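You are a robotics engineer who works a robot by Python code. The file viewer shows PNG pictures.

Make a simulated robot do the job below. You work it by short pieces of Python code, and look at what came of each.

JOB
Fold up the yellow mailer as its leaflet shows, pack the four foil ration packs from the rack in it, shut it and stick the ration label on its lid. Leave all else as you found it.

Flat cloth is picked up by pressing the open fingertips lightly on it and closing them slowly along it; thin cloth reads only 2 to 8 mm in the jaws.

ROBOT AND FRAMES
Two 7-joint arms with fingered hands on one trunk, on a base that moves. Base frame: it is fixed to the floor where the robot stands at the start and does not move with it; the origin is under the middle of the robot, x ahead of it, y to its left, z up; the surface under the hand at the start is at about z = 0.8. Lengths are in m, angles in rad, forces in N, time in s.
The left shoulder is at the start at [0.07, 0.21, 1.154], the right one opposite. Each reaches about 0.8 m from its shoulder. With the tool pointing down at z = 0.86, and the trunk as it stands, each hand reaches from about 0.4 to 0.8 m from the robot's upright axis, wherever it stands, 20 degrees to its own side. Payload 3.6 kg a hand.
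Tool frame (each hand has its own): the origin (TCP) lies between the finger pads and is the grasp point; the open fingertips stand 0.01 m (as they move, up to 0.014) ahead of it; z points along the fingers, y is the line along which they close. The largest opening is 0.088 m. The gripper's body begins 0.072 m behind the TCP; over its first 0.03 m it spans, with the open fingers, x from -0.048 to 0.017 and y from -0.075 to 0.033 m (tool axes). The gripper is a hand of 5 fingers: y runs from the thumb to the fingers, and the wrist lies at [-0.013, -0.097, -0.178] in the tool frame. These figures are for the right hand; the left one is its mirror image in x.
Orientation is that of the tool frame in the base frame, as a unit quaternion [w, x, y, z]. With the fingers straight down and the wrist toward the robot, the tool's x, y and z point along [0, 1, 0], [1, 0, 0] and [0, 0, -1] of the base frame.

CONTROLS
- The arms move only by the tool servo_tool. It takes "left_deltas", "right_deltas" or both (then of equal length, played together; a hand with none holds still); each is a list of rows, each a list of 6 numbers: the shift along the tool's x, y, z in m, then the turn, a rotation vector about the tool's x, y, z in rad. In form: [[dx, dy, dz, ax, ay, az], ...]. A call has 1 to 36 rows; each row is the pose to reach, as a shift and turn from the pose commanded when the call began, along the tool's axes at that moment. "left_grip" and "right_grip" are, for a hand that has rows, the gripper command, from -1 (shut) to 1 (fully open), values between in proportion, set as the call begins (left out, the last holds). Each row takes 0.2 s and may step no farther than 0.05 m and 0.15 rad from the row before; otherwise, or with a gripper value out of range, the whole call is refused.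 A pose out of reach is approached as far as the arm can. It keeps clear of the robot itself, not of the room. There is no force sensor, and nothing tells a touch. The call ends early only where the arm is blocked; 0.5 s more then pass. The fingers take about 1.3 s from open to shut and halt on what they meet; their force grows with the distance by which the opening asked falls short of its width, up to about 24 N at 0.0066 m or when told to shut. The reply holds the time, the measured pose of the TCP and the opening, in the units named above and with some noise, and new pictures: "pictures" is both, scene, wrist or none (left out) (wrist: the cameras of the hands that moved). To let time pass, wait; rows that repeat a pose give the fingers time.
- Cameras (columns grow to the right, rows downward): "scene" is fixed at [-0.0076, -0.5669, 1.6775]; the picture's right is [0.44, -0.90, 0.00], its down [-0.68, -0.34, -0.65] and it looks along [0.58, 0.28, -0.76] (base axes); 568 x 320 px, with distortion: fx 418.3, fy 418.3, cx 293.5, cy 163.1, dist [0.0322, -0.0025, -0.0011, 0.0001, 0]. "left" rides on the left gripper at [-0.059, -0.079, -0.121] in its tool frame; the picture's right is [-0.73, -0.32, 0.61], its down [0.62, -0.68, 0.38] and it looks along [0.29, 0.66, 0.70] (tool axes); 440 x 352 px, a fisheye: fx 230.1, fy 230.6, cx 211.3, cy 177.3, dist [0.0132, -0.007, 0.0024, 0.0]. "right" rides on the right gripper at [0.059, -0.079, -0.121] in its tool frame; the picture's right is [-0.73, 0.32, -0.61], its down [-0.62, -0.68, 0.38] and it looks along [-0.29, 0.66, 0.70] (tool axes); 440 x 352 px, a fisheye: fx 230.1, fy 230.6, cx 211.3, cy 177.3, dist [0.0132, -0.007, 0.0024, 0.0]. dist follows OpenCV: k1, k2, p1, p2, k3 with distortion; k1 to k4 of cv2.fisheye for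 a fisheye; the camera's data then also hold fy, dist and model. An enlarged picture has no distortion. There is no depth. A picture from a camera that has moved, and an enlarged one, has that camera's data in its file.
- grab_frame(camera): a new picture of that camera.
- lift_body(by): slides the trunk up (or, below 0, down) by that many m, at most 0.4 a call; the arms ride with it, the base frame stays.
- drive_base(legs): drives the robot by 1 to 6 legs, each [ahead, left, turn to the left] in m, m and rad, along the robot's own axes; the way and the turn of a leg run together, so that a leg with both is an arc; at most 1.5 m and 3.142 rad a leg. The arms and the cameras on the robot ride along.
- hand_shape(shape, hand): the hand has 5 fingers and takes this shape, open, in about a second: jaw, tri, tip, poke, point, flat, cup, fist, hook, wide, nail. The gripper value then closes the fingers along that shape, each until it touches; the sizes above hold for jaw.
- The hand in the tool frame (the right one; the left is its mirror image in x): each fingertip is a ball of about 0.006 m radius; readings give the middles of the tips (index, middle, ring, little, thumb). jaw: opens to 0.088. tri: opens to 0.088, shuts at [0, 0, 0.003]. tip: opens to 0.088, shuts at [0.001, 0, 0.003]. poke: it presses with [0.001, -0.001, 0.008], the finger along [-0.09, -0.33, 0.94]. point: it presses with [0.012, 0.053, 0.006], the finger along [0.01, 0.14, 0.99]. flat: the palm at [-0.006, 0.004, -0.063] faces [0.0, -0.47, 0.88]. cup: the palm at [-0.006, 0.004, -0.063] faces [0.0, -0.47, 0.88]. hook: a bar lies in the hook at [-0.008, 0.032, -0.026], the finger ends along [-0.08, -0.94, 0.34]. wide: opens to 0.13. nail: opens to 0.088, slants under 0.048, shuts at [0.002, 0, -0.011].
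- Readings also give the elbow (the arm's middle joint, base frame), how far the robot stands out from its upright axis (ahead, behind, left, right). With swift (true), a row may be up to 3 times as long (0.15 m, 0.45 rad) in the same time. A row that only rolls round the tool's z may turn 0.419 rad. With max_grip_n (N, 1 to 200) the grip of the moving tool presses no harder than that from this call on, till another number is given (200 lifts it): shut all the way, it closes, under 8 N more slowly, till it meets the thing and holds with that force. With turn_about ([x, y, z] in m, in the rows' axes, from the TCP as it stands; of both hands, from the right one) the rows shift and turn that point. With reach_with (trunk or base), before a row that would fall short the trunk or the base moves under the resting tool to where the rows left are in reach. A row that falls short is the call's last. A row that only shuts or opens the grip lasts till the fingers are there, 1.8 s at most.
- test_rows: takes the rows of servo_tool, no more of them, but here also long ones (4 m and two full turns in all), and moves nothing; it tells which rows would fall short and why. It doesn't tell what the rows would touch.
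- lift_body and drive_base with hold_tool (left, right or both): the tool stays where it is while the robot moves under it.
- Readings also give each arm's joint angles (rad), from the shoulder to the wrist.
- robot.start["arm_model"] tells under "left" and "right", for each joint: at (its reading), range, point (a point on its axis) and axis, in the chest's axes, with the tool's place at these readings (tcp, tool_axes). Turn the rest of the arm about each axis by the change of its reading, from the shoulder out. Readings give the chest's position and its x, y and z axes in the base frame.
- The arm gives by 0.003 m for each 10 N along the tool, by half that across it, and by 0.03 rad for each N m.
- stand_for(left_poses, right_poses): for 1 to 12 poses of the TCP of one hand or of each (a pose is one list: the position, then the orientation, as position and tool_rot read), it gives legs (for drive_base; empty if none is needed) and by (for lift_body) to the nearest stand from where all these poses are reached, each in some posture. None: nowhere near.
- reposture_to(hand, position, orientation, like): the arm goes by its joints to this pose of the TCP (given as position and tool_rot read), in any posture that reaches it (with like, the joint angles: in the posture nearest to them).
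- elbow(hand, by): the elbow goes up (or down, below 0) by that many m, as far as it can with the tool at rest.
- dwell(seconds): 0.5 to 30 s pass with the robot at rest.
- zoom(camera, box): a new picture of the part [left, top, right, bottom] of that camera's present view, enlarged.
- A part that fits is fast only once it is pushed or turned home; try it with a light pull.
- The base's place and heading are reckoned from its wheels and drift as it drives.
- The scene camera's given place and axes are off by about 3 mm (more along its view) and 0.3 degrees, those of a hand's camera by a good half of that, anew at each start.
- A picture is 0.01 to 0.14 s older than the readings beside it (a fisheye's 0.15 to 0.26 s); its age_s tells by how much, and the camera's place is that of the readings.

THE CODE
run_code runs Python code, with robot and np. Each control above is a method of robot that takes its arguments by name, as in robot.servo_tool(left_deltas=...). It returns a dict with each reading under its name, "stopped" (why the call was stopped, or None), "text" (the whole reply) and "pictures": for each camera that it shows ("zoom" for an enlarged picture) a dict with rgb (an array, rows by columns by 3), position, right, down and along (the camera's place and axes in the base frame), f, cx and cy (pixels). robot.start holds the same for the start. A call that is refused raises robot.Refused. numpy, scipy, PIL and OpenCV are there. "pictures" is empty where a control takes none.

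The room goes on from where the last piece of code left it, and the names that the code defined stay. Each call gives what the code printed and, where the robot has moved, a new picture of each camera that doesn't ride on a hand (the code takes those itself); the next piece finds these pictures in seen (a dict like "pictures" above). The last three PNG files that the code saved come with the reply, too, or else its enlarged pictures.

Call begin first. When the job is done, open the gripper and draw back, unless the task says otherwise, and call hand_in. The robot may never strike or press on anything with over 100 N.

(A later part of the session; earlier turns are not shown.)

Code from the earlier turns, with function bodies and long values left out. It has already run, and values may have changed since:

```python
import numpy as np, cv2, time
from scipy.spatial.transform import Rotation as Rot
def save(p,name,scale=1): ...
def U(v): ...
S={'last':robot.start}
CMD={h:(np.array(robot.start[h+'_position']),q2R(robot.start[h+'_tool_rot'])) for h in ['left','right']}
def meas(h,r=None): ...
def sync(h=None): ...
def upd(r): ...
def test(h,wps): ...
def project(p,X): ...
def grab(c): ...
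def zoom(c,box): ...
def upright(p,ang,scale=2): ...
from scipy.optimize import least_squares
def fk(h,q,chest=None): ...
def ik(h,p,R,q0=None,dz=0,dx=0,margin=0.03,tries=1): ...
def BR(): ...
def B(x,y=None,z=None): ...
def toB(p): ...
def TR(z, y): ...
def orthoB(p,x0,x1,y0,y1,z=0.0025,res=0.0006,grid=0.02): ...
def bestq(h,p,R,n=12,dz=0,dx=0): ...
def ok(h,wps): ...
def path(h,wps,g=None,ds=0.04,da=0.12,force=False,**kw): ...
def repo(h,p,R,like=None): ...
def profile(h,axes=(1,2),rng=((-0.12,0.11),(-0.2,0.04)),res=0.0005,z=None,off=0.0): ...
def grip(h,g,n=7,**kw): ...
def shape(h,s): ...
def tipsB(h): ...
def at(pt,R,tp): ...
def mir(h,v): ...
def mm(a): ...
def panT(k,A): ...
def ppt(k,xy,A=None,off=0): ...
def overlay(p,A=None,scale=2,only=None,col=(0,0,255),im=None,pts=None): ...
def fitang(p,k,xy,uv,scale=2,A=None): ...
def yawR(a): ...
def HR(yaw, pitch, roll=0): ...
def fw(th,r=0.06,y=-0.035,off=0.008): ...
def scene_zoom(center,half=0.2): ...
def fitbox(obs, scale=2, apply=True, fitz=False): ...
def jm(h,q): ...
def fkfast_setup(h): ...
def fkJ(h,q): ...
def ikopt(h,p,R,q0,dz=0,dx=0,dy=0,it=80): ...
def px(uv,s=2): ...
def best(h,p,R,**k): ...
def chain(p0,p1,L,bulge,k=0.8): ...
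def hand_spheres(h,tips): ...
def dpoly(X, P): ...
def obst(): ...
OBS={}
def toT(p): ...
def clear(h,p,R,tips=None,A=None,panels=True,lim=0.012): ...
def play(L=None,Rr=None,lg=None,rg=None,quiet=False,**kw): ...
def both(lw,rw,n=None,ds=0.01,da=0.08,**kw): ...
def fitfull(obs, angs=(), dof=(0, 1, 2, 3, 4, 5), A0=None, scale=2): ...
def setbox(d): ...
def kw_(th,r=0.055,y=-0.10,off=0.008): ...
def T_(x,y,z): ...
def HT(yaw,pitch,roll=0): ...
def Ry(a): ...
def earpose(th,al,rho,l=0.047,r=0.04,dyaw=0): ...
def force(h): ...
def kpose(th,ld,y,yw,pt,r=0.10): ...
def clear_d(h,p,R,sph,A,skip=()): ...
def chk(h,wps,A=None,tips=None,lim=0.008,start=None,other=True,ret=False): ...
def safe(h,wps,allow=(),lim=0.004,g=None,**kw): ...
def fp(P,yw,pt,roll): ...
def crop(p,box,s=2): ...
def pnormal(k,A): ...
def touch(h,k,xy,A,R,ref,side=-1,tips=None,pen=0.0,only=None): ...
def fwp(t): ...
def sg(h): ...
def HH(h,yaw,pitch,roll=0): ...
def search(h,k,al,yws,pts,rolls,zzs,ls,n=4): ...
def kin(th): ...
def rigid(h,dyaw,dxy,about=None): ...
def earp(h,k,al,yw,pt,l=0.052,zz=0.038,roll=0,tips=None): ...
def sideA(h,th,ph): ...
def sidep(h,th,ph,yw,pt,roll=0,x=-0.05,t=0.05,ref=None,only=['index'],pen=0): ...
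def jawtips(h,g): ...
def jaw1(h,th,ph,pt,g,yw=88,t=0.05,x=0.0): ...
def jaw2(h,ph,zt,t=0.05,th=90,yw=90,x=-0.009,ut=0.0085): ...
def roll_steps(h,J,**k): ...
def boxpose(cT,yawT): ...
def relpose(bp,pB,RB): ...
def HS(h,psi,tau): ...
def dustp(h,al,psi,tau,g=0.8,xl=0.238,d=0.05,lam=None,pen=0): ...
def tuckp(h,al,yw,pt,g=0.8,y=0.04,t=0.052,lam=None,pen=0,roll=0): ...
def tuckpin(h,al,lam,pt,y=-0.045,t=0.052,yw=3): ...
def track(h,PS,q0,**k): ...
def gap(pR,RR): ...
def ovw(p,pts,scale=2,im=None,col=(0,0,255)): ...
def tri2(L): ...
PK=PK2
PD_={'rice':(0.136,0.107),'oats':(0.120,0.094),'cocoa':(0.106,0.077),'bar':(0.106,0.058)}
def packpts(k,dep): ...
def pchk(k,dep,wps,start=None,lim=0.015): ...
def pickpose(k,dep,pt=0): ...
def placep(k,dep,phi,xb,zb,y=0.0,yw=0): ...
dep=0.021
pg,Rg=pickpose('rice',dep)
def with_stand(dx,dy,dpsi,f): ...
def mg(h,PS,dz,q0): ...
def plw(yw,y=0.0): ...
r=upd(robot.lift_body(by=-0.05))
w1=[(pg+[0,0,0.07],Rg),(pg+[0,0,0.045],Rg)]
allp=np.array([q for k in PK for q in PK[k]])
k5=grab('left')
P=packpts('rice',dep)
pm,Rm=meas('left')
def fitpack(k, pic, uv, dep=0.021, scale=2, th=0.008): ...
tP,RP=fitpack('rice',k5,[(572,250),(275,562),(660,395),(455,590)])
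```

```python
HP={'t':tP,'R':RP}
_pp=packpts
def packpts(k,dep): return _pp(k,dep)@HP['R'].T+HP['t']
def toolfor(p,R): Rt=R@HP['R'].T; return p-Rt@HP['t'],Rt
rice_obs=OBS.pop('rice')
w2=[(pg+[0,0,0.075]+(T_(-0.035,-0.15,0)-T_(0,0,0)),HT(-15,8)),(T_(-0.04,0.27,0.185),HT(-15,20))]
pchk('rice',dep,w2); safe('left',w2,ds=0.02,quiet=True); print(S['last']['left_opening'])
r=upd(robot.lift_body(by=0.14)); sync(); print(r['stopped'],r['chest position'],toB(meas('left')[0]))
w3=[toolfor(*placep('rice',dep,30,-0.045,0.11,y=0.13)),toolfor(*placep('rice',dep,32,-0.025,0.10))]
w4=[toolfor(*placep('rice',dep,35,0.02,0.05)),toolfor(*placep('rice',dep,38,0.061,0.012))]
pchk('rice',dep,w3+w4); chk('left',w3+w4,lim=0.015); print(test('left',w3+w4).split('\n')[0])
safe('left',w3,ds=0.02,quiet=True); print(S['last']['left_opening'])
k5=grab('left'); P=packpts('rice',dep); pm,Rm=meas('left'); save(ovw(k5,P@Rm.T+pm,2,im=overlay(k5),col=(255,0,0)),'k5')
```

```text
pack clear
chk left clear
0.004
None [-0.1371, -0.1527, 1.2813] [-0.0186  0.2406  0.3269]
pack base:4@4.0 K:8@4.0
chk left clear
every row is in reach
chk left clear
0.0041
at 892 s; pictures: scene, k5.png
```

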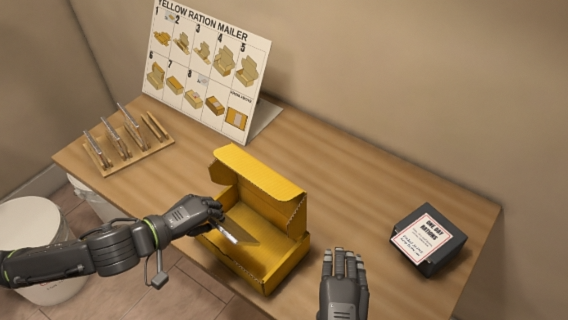

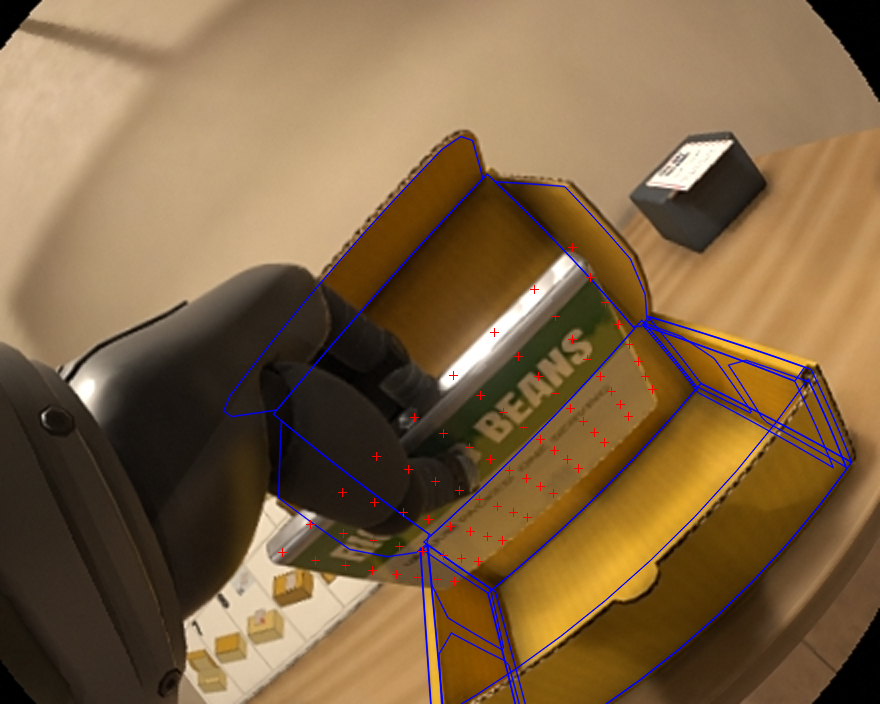

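```python
w4=[toolfor(*placep('rice',dep,35,0.02,0.05,y=-0.002)),toolfor(*placep('rice',dep,40,0.061,0.012,y=-0.002)),toolfor(*placep('rice',dep,42,0.063,0.007,y=-0.002))]
pchk('rice',dep,w4); safe('left',w4,ds=0.008,quiet=True); force('left'); print(S['last']['left_opening'],tipsB('left'))
k5=grab('left'); pm,Rm=meas('left'); save(ovw(k5,P@Rm.T+pm,2,im=overlay(k5),col=(255,0,0)),'k5'); save(scene_zoom(B(0,0,0.06),0.2),'z',2)
for g in (0,0.4,0.8):
    print(g,clear('left',*CMD['left'],tips=jawtips('left',g),lim=0.02),toB(CMD['left'][0]+CMD['left'][1]@jawtips('left',g)[4]).round(3))
```

```text
pack base:-1@3.0 K:6@3.0
chk left clear
left err(box) [ 1.   2.7 -0.8] rot [0.002 0.    0.005]
0.0034 [[ 0.0173 -0.0019  0.0738]
 [ 0.0188  0.0122  0.0763]
 [ 0.0168  0.026   0.0778]
 [ 0.0095  0.038   0.0844]
 [ 0.0043  0.0068  0.0627]]
0 F:thumb15 [-0.009  0.006  0.051]
0.4 F:thumb12 [-0.016  0.008  0.045]
0.8 F:thumb11 [-0.022  0.01   0.04 ]
at 896 s; pictures: scene, k5.png, z.png
```

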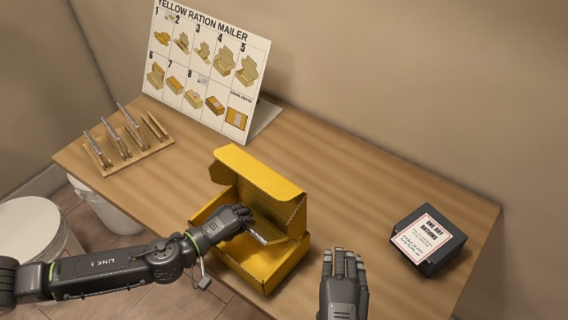

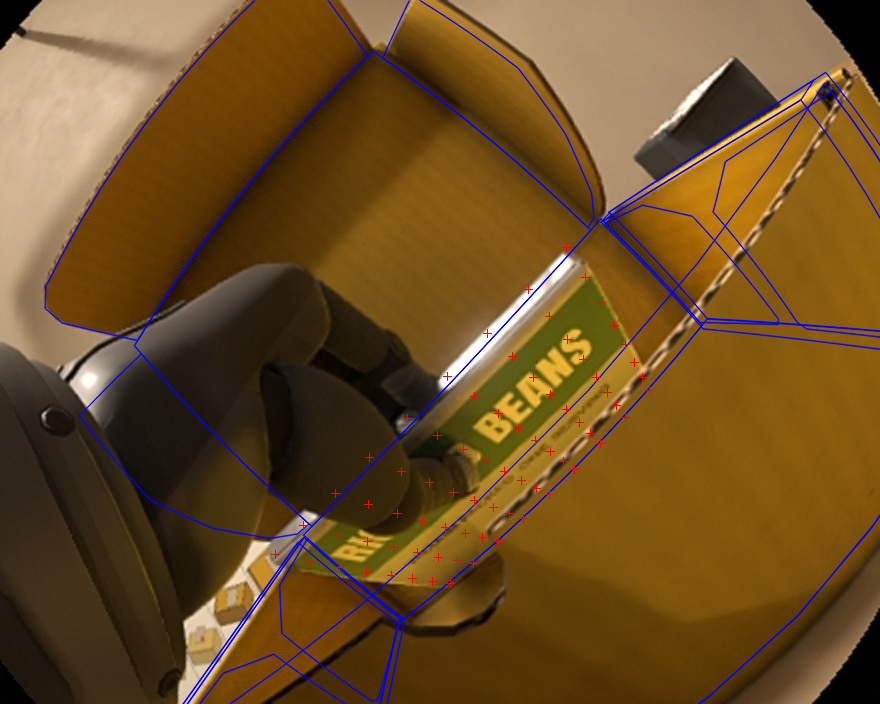

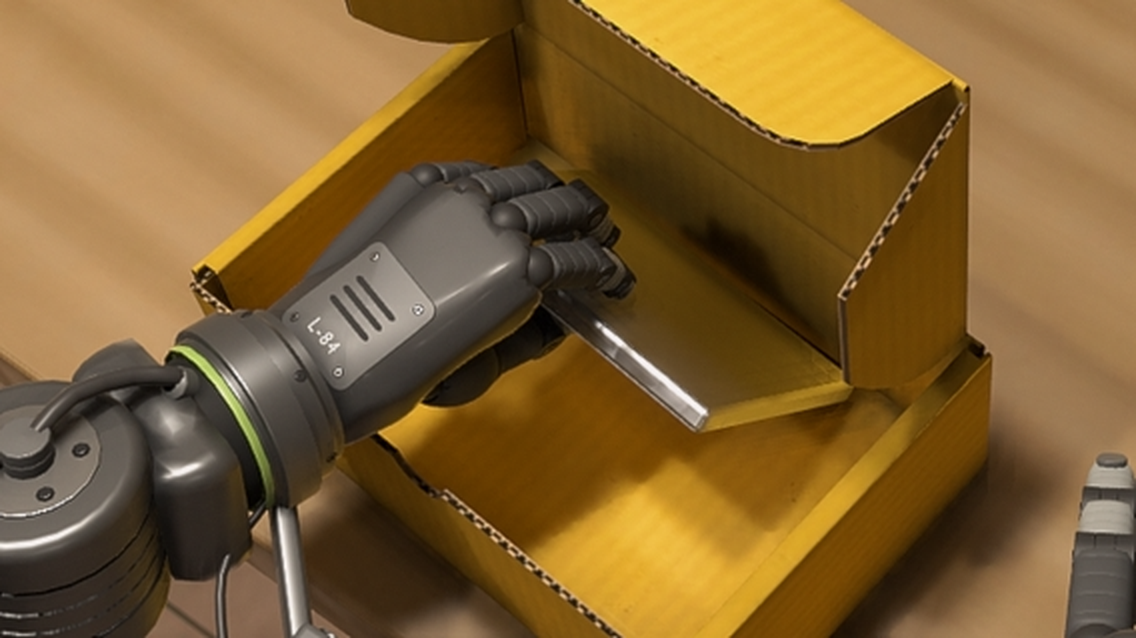

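```python
for g in (-0.5,0.1,0.8): grip('left',g,n=3,quiet=True)
print(S['last']['left_opening'],tipsB('left')[4])
save(grab('left'),'k4',2)
tt_=np.array(S['last']['left_fingertips'][4])
w5=[(at([-0.034,0.008,0.026],HR(-11,28),tt_),HR(-11,28)),(at([-0.048,0.008,0.016],HR(-11,14),tt_),HR(-11,14)),(at([-0.056,0.008,0.016],HR(-11,8),tt_),HR(-11,8))]
chk('left',w5,lim=0.02); print(test('left',w5).split('\n')[0]); print([toB(p+R@np.array(S['last']['left_fingertips'][1])).round(3) for p,R in w5])
```

```text
0.074 [-0.0186  0.012   0.0401]
chk left table:thumb9@2.5 base:thumb6@2.5 F:thumb4@3.0
every row is in reach
[array([0.045, 0.003, 0.066]), array([0.038, 0.001, 0.036]), array([0.032, 0.001, 0.027])]
at 902 s; pictures: scene, k4.png
```

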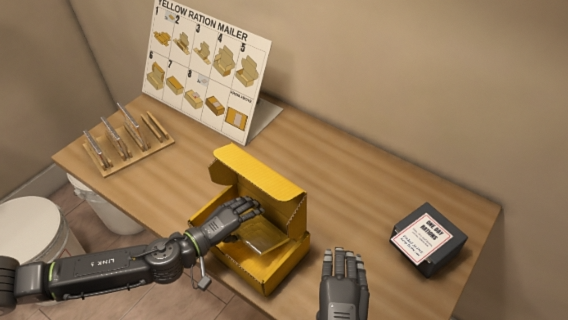

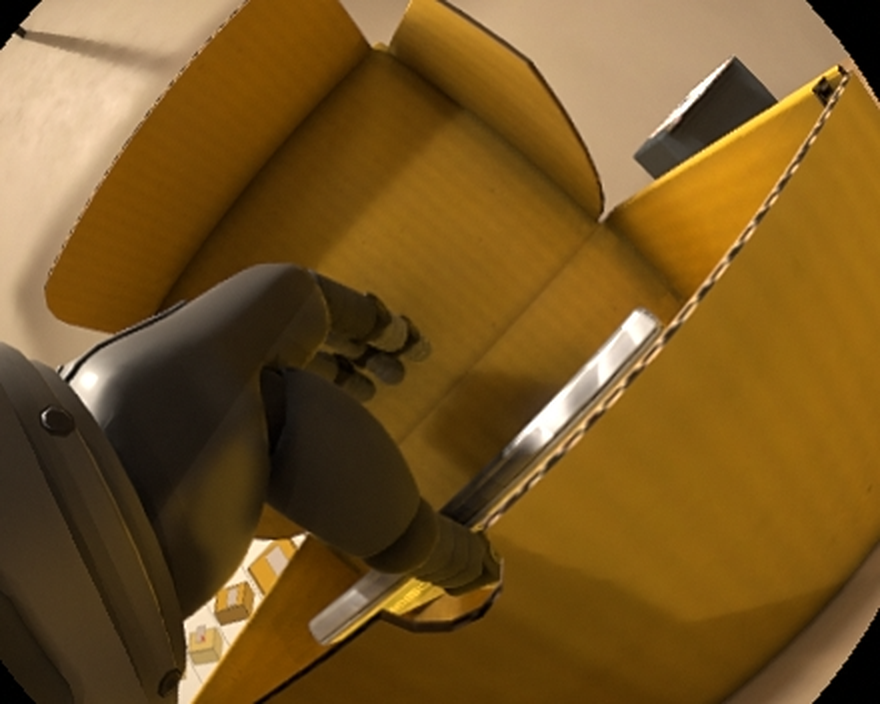

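```python
w5[2]=(at([-0.053,0.008,0.017],HR(-11,9),tt_),HR(-11,9))
path('left',w5,ds=0.006,da=0.05,quiet=True); force('left')
save(scene_zoom(B(0,0,0.06),0.2),'z',2)
w6=[(at([-0.052,0.008,0.05],HR(-11,10),tt_),HR(-11,10)),(at([-0.055,0.012,0.10],HR(-14,22),tt_),HR(-14,22)),(at([-0.11,0.05,0.13],HR(-18,25),tt_),HR(-18,25))]
safe('left',w6,ds=0.012,quiet=True,lim=0.003)
k5=grab('left'); save(overlay(k5),'k5'); save(scene_zoom(B(0,0,0.06),0.2),'z2',2)
```

```text
left err(box) [0.8 3.7 0.8] rot [ 0.002 -0.003  0.004]
chk left F:thumb8@0.2
at 908 s; pictures: scene, z.png, k5.png, z2.png
```

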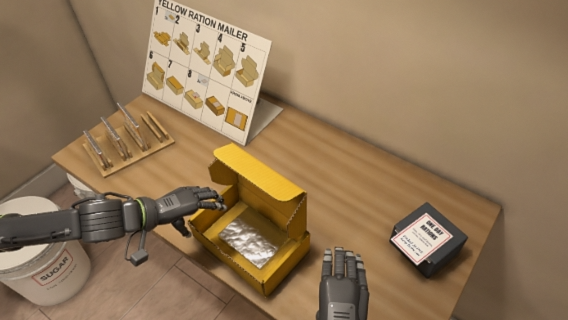

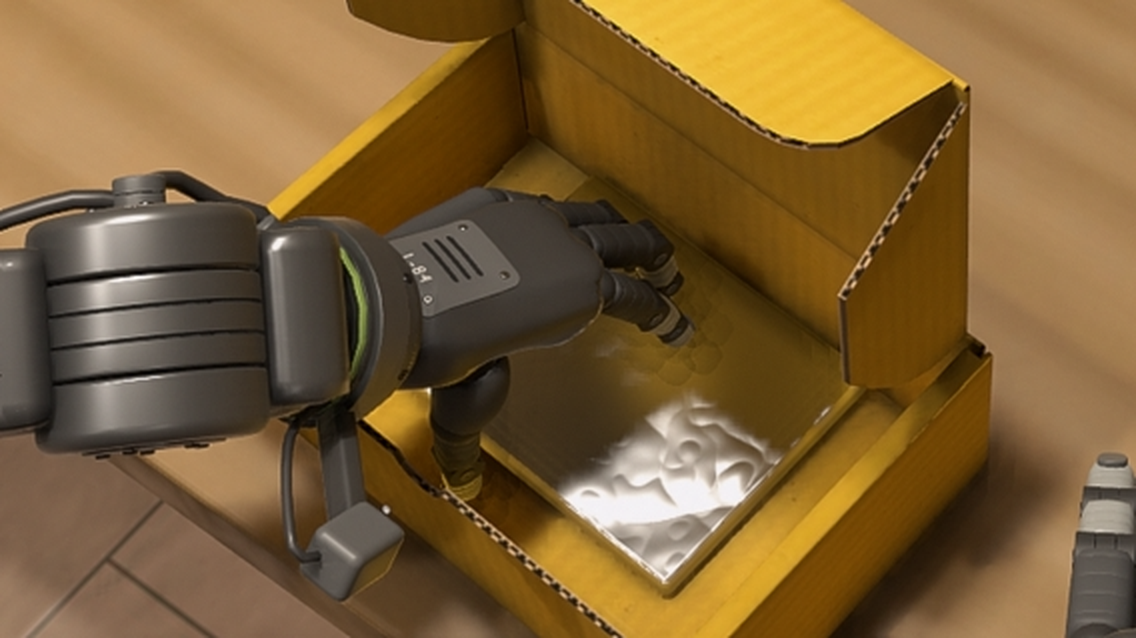

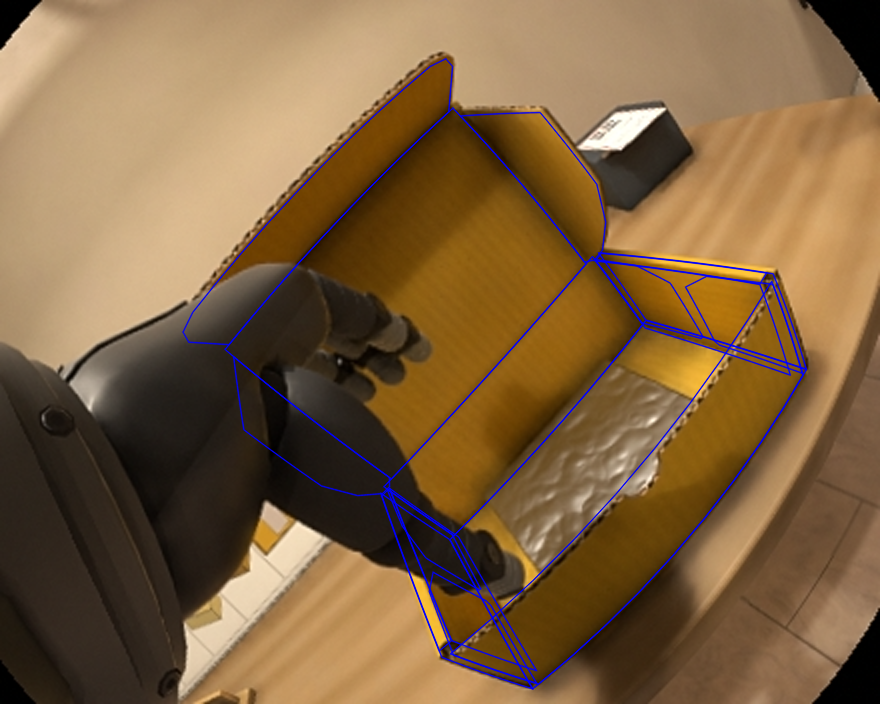

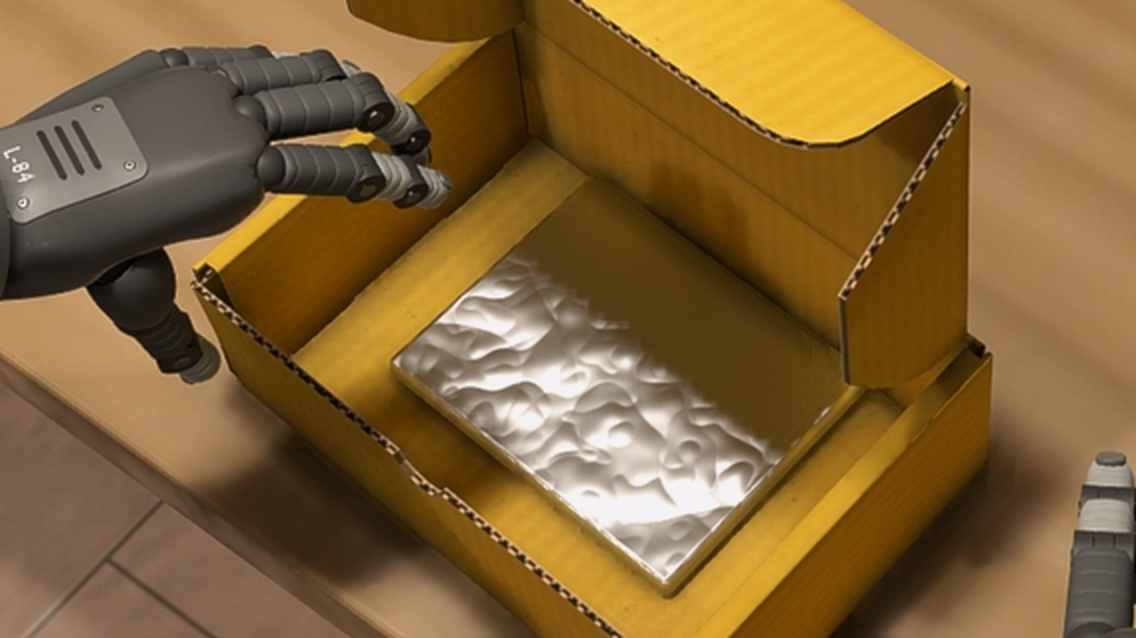

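```python
nrm=T_(np.cos(np.radians(15.5)),-np.sin(np.radians(15.5)),0)-T_(0,0,0)
PK['oats']=tuple(q+nrm*0.003 for q in PK['oats'])
def fetch1(k,dep):
    pg,Rg=pickpose(k,dep)
    w=[(pg+[0,0,0.09],Rg),(pg+[0,0,0.042],Rg)]
    print(test('left',w+[(pg,Rg)]).split('\n')[0]); chk('left',w+[(pg,Rg)],lim=0.012)
    safe('left',w,ds=0.03,quiet=True); force('left')
    pic=grab('left'); save(ovw(pic,np.array([q for n in PK if n in OBS for q in PK[n]]),2),'k5'); return pg,Rg,pic
safe('left',[(B(-0.07,0.22,0.22),HT(-18,15))],ds=0.035,quiet=True)
grip('left',-0.15,n=1,quiet=True)
r=upd(robot.lift_body(by=-0.06)); sync(); print(r['stopped'],r['chest position'])
safe('left',[(T_(-0.02,0.40,0.19),HT(-15,5))],ds=0.035,quiet=True)
pg,Rg,k5=fetch1('oats',dep)
```

```text
chk left clear
None [-0.1371, -0.153, 1.2223]
chk left clear
every row is in reach
chk left clear
chk left clear
left err(box) [-0.3 -1.3 -2.5] rot [-0.001  0.004  0.005]
at 917 s; pictures: scene, k5.png
```

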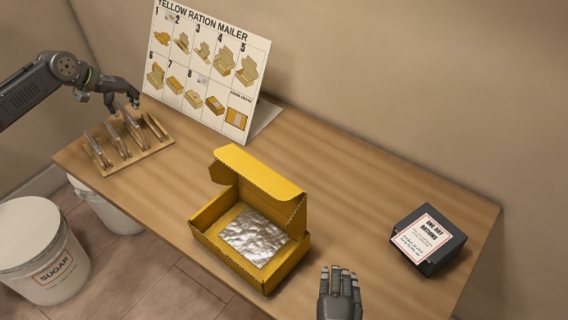

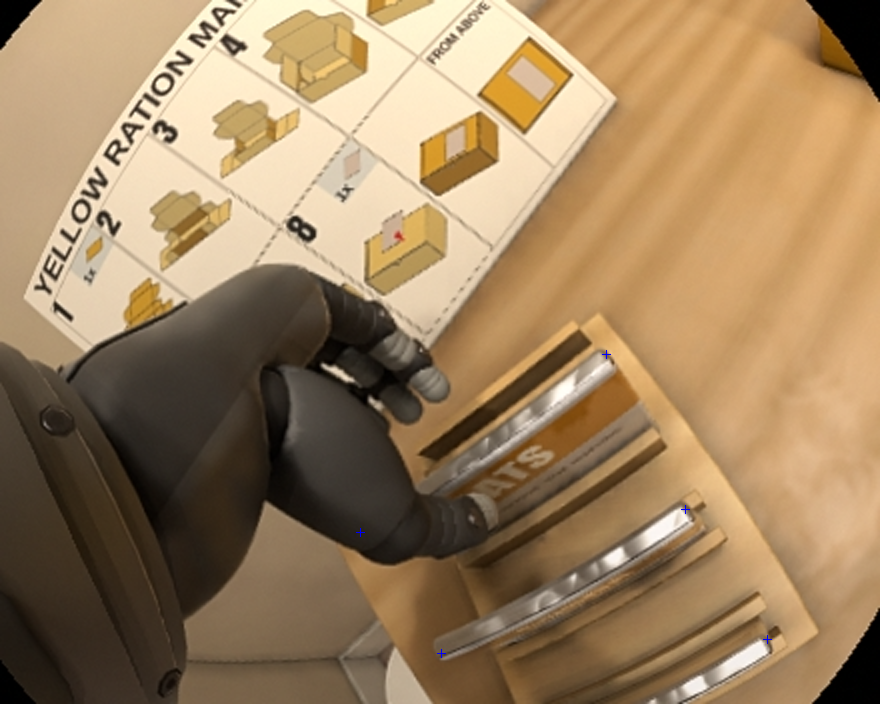

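```python
def fetch2(k,pg,dyaw=-8):
    Rg=HT(-15.5+dyaw,0)
    path('left',[(pg+[0,0,0.04],Rg),(pg,Rg)],ds=0.012,quiet=True)
    grip('left',-1,n=7,quiet=True,max_grip_n=14); print(S['last']['left_opening']); force('left')
    path('left',[(pg+[0,0,0.045],Rg)],ds=0.008,quiet=True); print(S['last']['left_opening']); force('left')
    OBS.pop(k)
    pic=grab('left'); P=packpts(k,dep); pm,Rm=meas('left'); save(ovw(pic,(P@Rm.T+pm)[[0,8,63,71]],2),'k5'); return Rg,pic
Rg,k5=fetch2('oats',pg)
```

```text
0.0028
left err(box) [ 0.  -1.5 -1.1] rot [ 0.     0.003 -0.002]
0.0014
left err(box) [ 0.7 -3.  -2.6] rot [0.002 0.004 0.   ]
at 924 s; pictures: scene, k5.png
```

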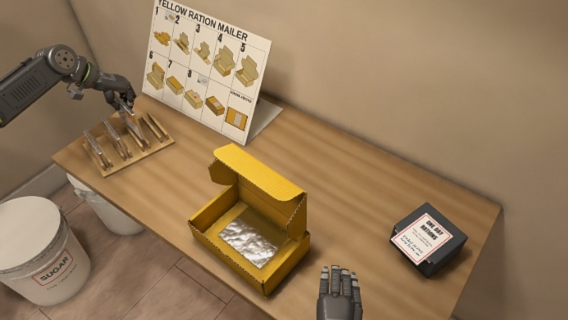

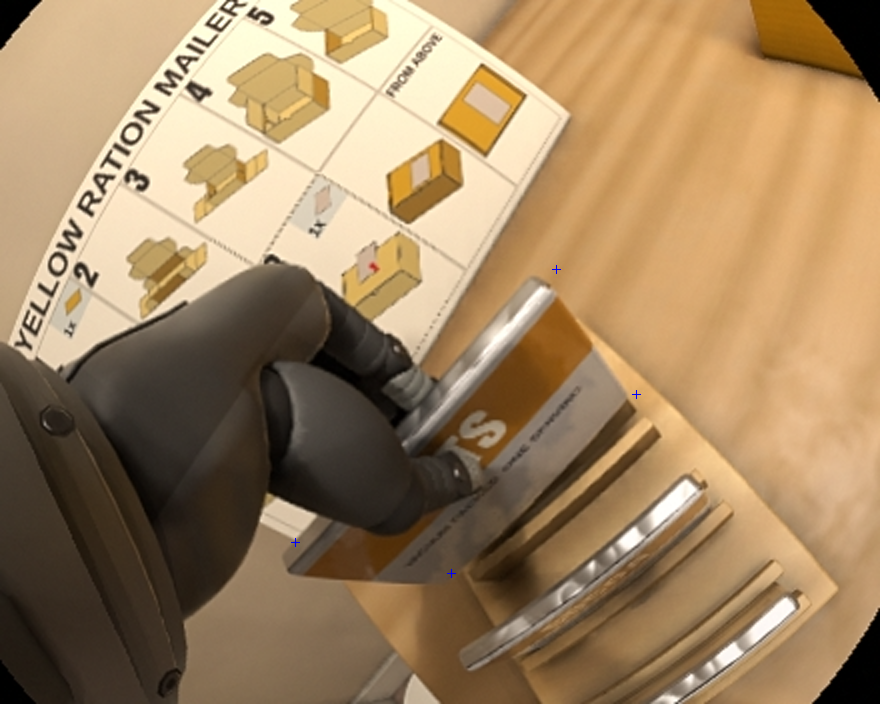

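```python
grip('left',-1,n=2,quiet=True,max_grip_n=9); print(S['last']['left_opening'])
tP,RP=fitpack('oats',k5,[(541,283),(290,562),(636,408),(445,585)]); HP.update(t=tP,R=RP)
def carry(k,pg,Rg,zb,xb,phi=42,y=-0.002):
    w2=[(pg+[0,0,0.075]+(T_(-0.03,-0.13,0)-T_(0,0,0)),HT(-22,8)),toolfor(*placep(k,dep,28,-0.045,0.115,y=0.2)),toolfor(*placep(k,dep,33,-0.04,0.11,y=0.1)),toolfor(*placep(k,dep,35,-0.025,0.10,y=y))]
    w4=[toolfor(*placep(k,dep,38,(xb-0.025)/2,0.055,y=y)),toolfor(*placep(k,dep,phi-1,xb-0.002,zb+0.006,y=y)),toolfor(*placep(k,dep,phi,xb,zb,y=y))]
    pchk(k,dep,w2+w4); chk('left',w2+w4,lim=0.012); print(test('left',w2+w4).split('\n')[0]); return w2,w4
w2,w4=carry('oats',pg,Rg,0.015,0.061)
safe('left',w2,ds=0.02,quiet=True); print(S['last']['left_opening'],S['last']['left_joint angles'])
k5=grab('left'); P=packpts('oats',dep); pm,Rm=meas('left'); save(ovw(k5,(P@Rm.T+pm)[[0,8,63,71]],2,im=overlay(k5),col=(255,0,0)),'k5')
```

```text
0.0027
t [ 2.3 -2.8  1. ] rot [  2.8   2.2 -12.7] [-1.  1.  1. -8. -6. -2.  4.  1. -9.  1.  0.]
pack base:7@7.0 K:8@7.0
chk left clear
every row is in reach
chk left clear
0.0022 [0.269, 0.188, -0.956, 2.091, -0.478, -1.056, 0.656]
at 931 s; pictures: scene, k5.png
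```

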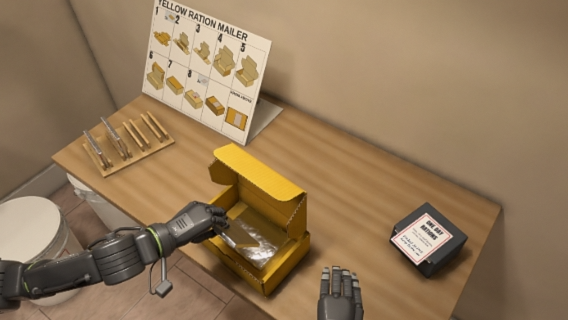

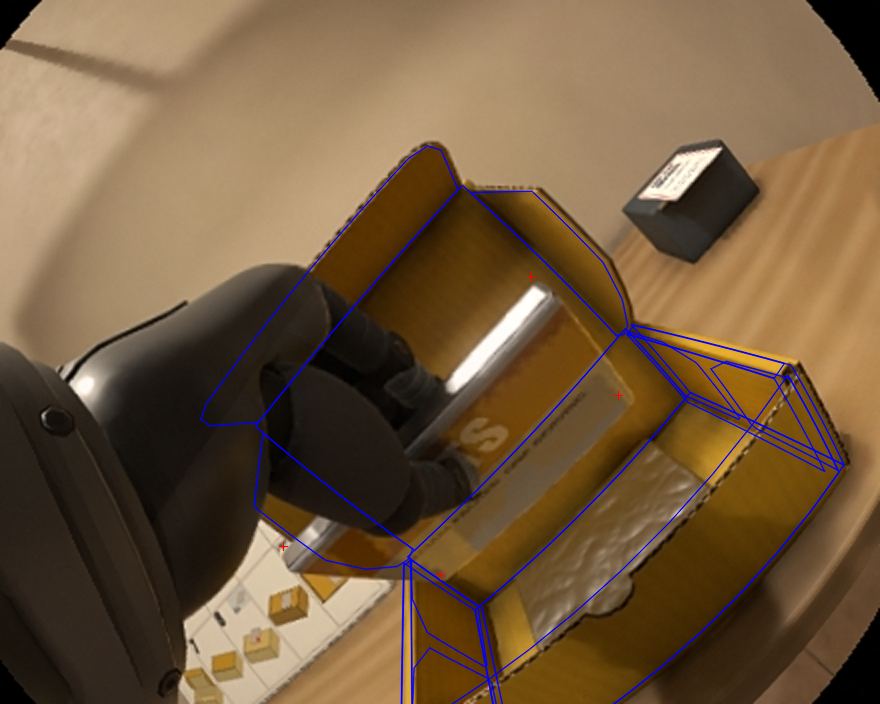

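```python
def laydown(k,w4,xt,zt,gmax=0.8):
    safe('left',w4,ds=0.008,quiet=True); force('left'); print(S['last']['left_opening'])
    print('open',clear('left',*CMD['left'],tips=jawtips('left',gmax),lim=0.015))
    for g in (-0.5,0.1,gmax): grip('left',g,n=3,quiet=True)
    t0=tipsB('left')[4]; tt_=np.array(S['last']['left_fingertips'][4]); y=t0[1]; print(t0)
    w5=[(at([(t0[0]+xt)/2,y,(t0[2]+zt)/2-0.002],HR(-12,30),tt_),HR(-12,30)),(at([xt,y,zt],HR(-12,16),tt_),HR(-12,16))]
    safe('left',w5,ds=0.006,da=0.05,quiet=True,lim=0.003); force('left')
    save(scene_zoom(B(0,0,0.06),0.2),'z',2)
    w6=[(at([xt-0.003,y,0.06],HR(-12,16),tt_),HR(-12,16)),(at([-0.055,0.012,0.105],HR(-14,24),tt_),HR(-14,24)),(at([-0.11,0.05,0.13],HR(-18,27),tt_),HR(-18,27))]
    safe('left',w6,ds=0.012,quiet=True,lim=0.003)
    save(scene_zoom(B(0,0,0.06),0.2),'z2',2)
laydown('oats',w4,-0.043,0.024)
```

```text
chk left clear
left err(box) [ 1.8 -1.2 -0.5] rot [-0.003  0.003 -0.002]
0.0036
open F:thumb15
[-0.0182  0.004   0.035 ]
chk left clear
left err(box) [ 1.6 -2.8 -0.1] rot [-0.001 -0.001  0.001]
chk left clear
at 947 s; pictures: scene, z.png, z2.png
```

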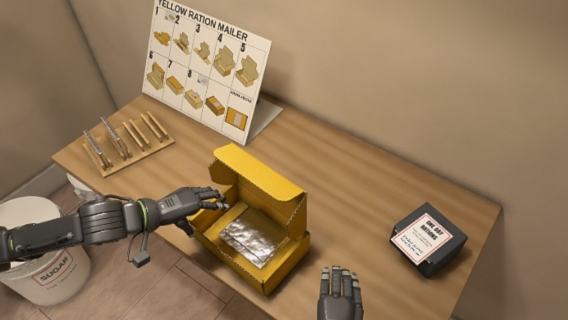

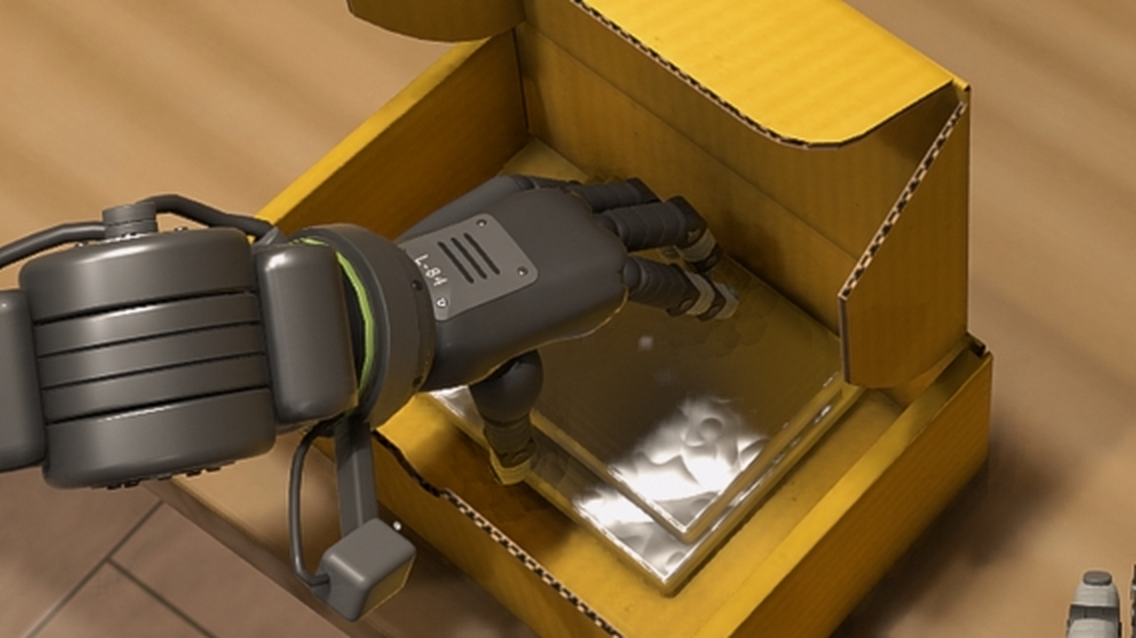

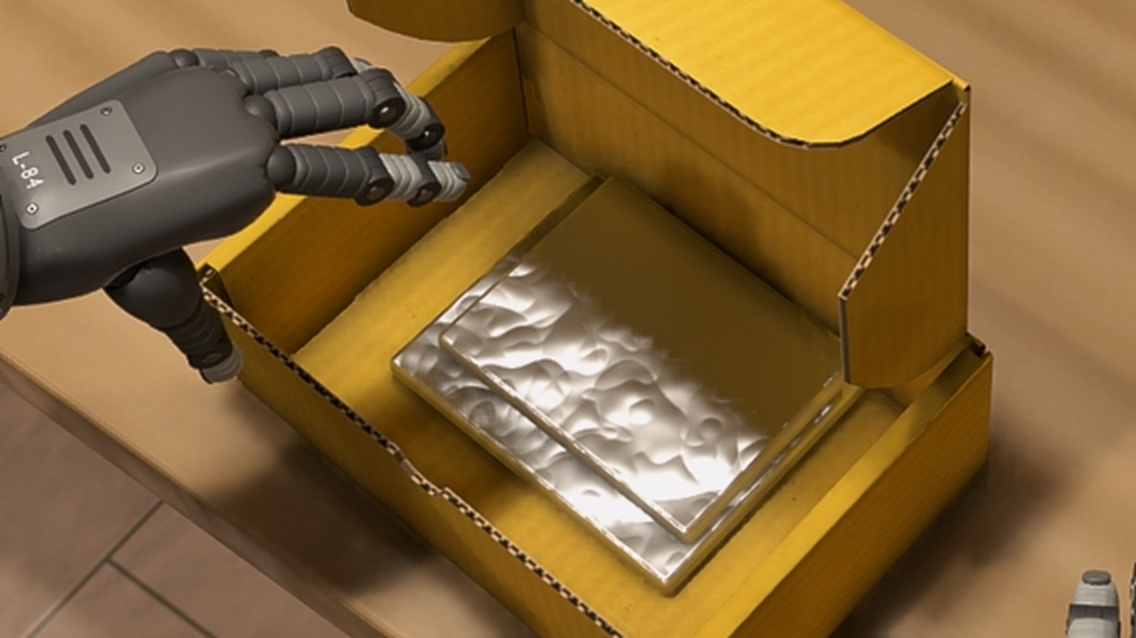

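```python
safe('left',[(B(-0.07,0.22,0.18),HT(-18,15))],ds=0.035,quiet=True)
grip('left',-0.15,n=1,quiet=True)
safe('left',[(T_(-0.04,0.42,0.17),HT(-15,5))],ds=0.035,quiet=True)
pg,Rg,k5=fetch1('cocoa',dep)
```

```text
chk left clear
chk left clear
every row is in reach
chk left clear
chk left clear
left err(box) [-0.4 -2.9  0.1] rot [-0.003 -0.    -0.002]
at 955 s; pictures: scene, k5.png
```

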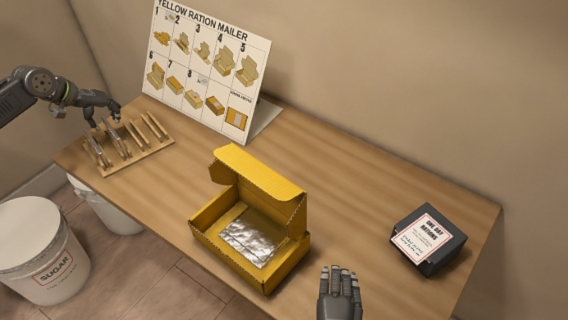

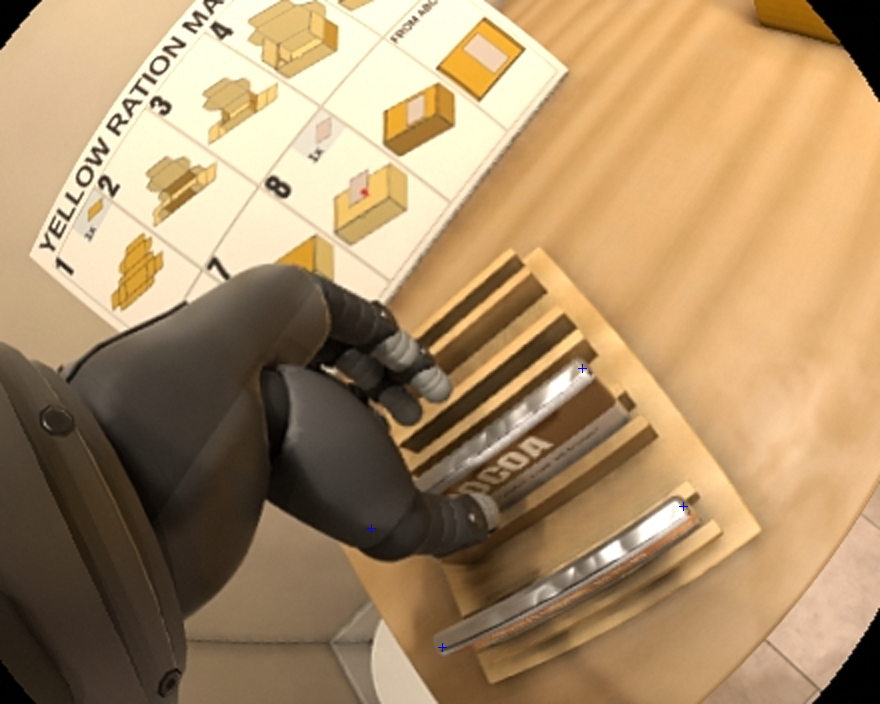

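```python
def fetch2(k,pg,dyaw=-9):
    Rg=HT(-15.5+dyaw,0)
    path('left',[(pg+[0,0,0.04],Rg),(pg,Rg)],ds=0.012,quiet=True)
    grip('left',-1,n=7,quiet=True,max_grip_n=9); print(S['last']['left_opening']); force('left')
    path('left',[(pg+[0,0,0.045],Rg)],ds=0.008,quiet=True); print(S['last']['left_opening']); force('left')
    OBS.pop(k)
    pic=grab('left'); P=packpts(k,dep); pm,Rm=meas('left'); save(ovw(pic,(P@Rm.T+pm)[[0,8,63,71]],2),'k5'); return Rg,pic
Rg,k5=fetch2('cocoa',pg)
```

```text
0.0024
left err(box) [-0.9 -2.8 -0.3] rot [-0.003  0.     0.002]
0.002
left err(box) [ 0.6 -0.3  0.4] rot [-0.001  0.002  0.003]
at 962 s; pictures: scene, k5.png
```

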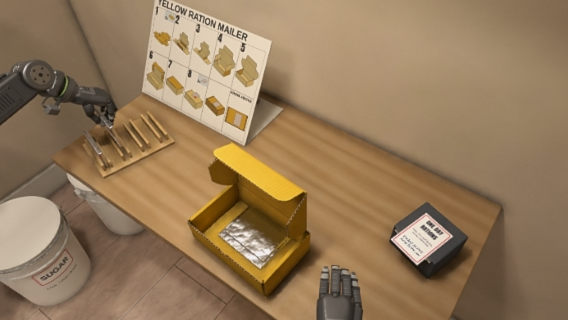

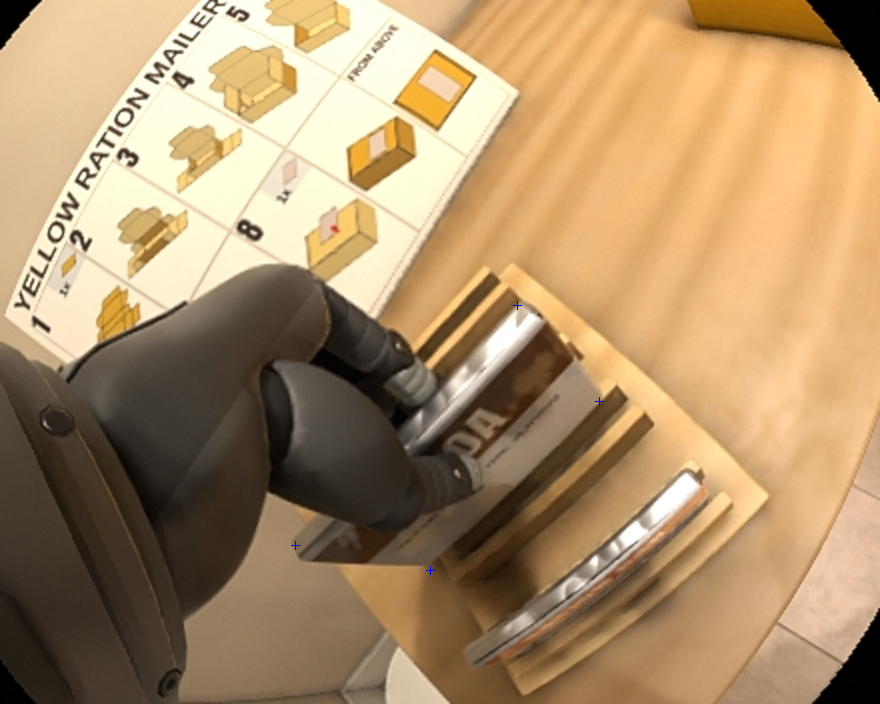

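```python
tP,RP=fitpack('cocoa',k5,[(531,311),(300,545),(604,402),(436,567)]); HP.update(t=tP,R=RP)
w2,w4=carry('cocoa',pg,Rg,0.022,0.056,phi=44)
safe('left',w2,ds=0.02,quiet=True); print(S['last']['left_opening'],S['last']['left_joint angles'])
k5=grab('left'); P=packpts('cocoa',dep); pm,Rm=meas('left'); save(ovw(k5,(P@Rm.T+pm)[[0,8,63,71]],2,im=overlay(k5),col=(255,0,0)),'k5')
```

```text
t [ 1.4 -1.6  4.3] rot [ -0.9   2.8 -11.3] [-2. -1.  4. -3. -1.  1. -3. -1. -5.  1.  2.]
pack base:14@7.0 K:14@7.0
chk left clear
every row is in reach
chk left clear
0.0021 [0.239, 0.133, -0.901, 2.042, -0.436, -1.056, 0.609]
at 968 s; pictures: scene, k5.png
```

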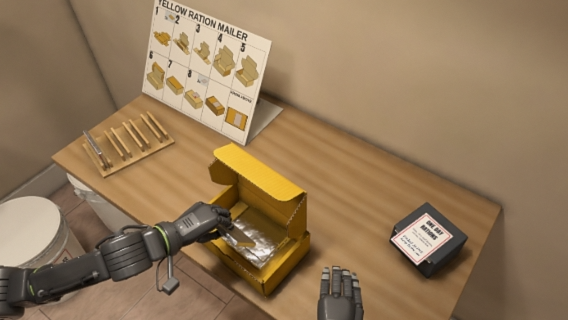

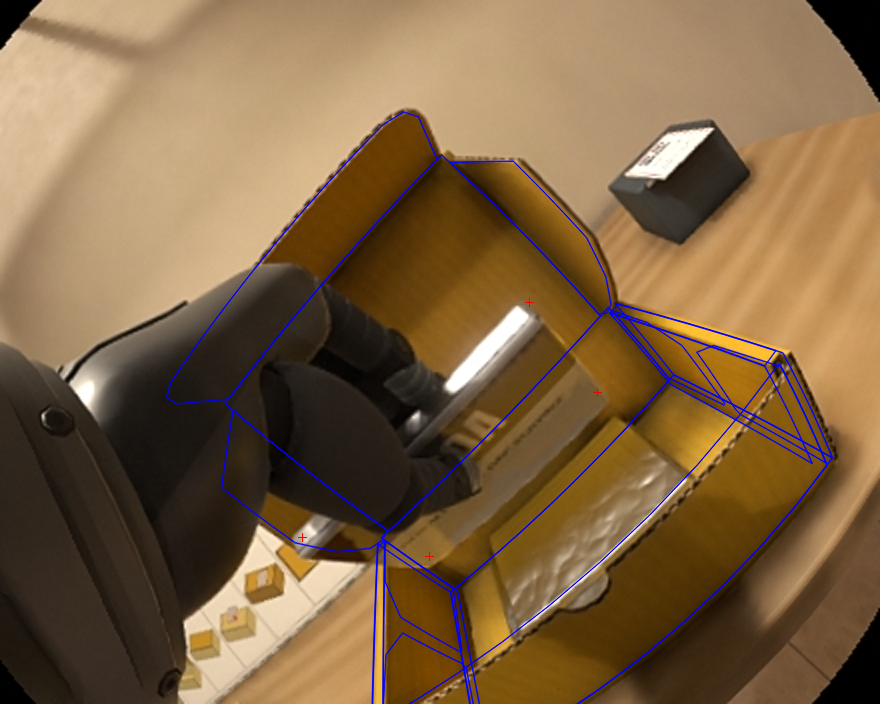

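```python
laydown('cocoa',w4,-0.034,0.031,gmax=0.6)
```

```text
chk left clear
left err(box) [ 0.8 -0.4  0.8] rot [-0.003  0.004  0.003]
0.0012
open 
[-0.0117  0.004   0.0363]
chk left clear
left err(box) [ 1.4 -0.6 -2.2] rot [0.    0.    0.001]
chk left clear
at 982 s; pictures: scene, z.png, z2.png
```

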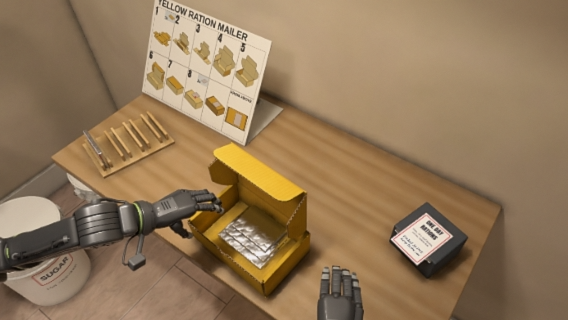

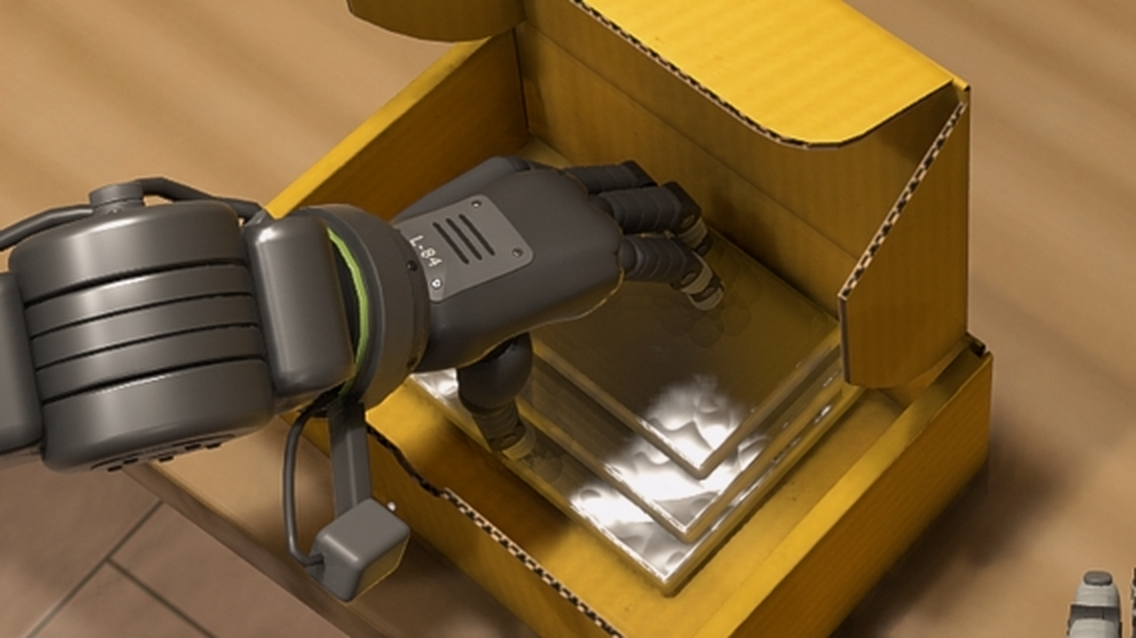

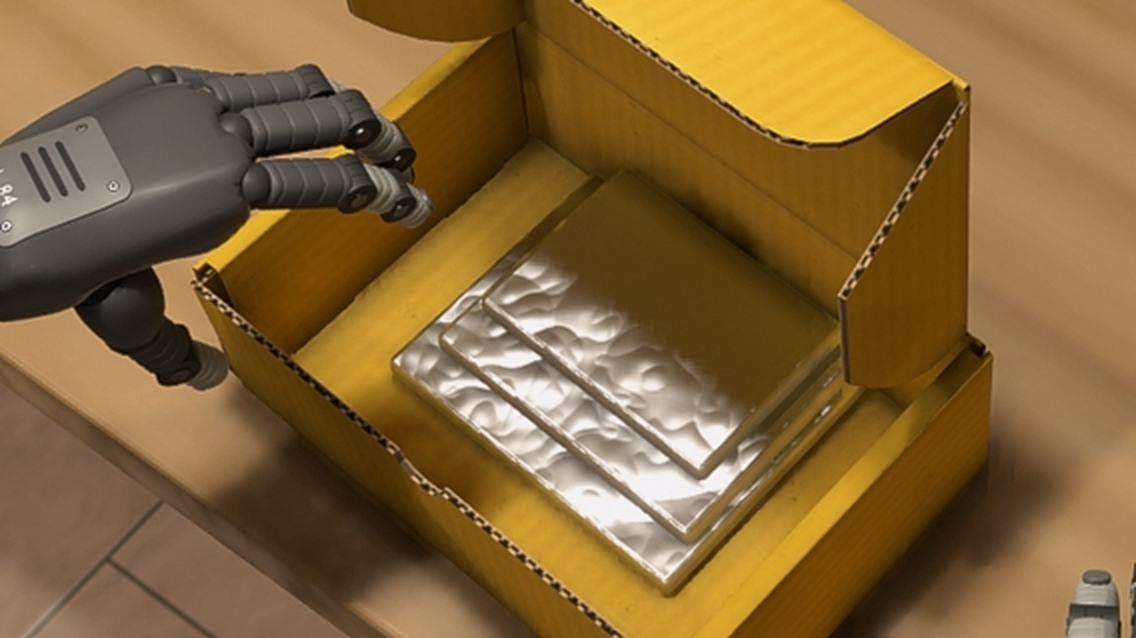

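```python
dep=0.019
safe('left',[(B(-0.07,0.22,0.18),HT(-18,15))],ds=0.035,quiet=True)
grip('left',-0.15,n=1,quiet=True)
safe('left',[(T_(-0.07,0.44,0.16),HT(-15,5))],ds=0.035,quiet=True)
pg,Rg,k5=fetch1('bar',dep)
```

```text
chk left clear
chk left clear
every row is in reach
chk left clear
chk left clear
left err(box) [-0.7 -1.6 -1.7] rot [-0.001  0.004  0.002]
at 989 s; pictures: scene, k5.png
```

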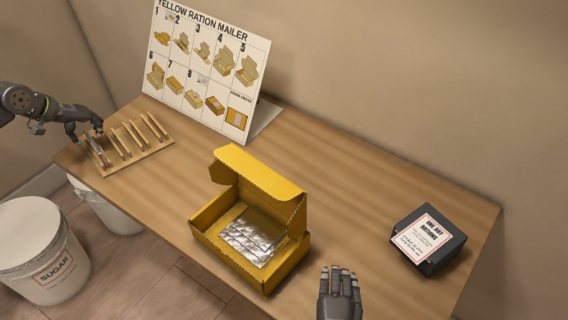

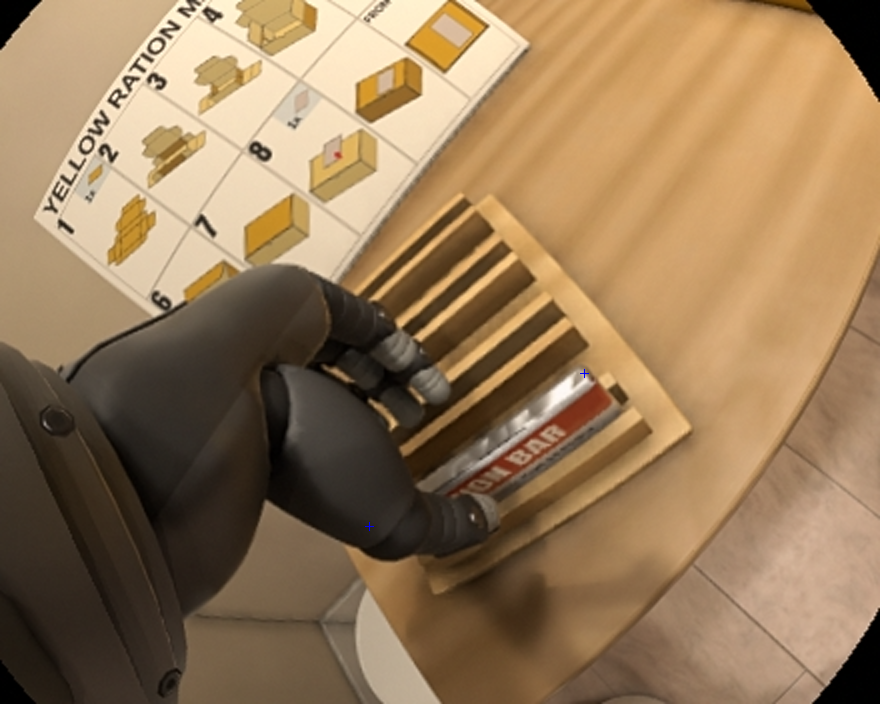

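```python
Rg,k5=fetch2('bar',pg)
```

```text
0.0027
left err(box) [ 1.3 -2.1 -1.2] rot [-0.001  0.002  0.004]
0.0026
left err(box) [ 0.8 -2.6 -0.7] rot [-0.001  0.002  0.004]
at 996 s; pictures: scene, k5.png
```

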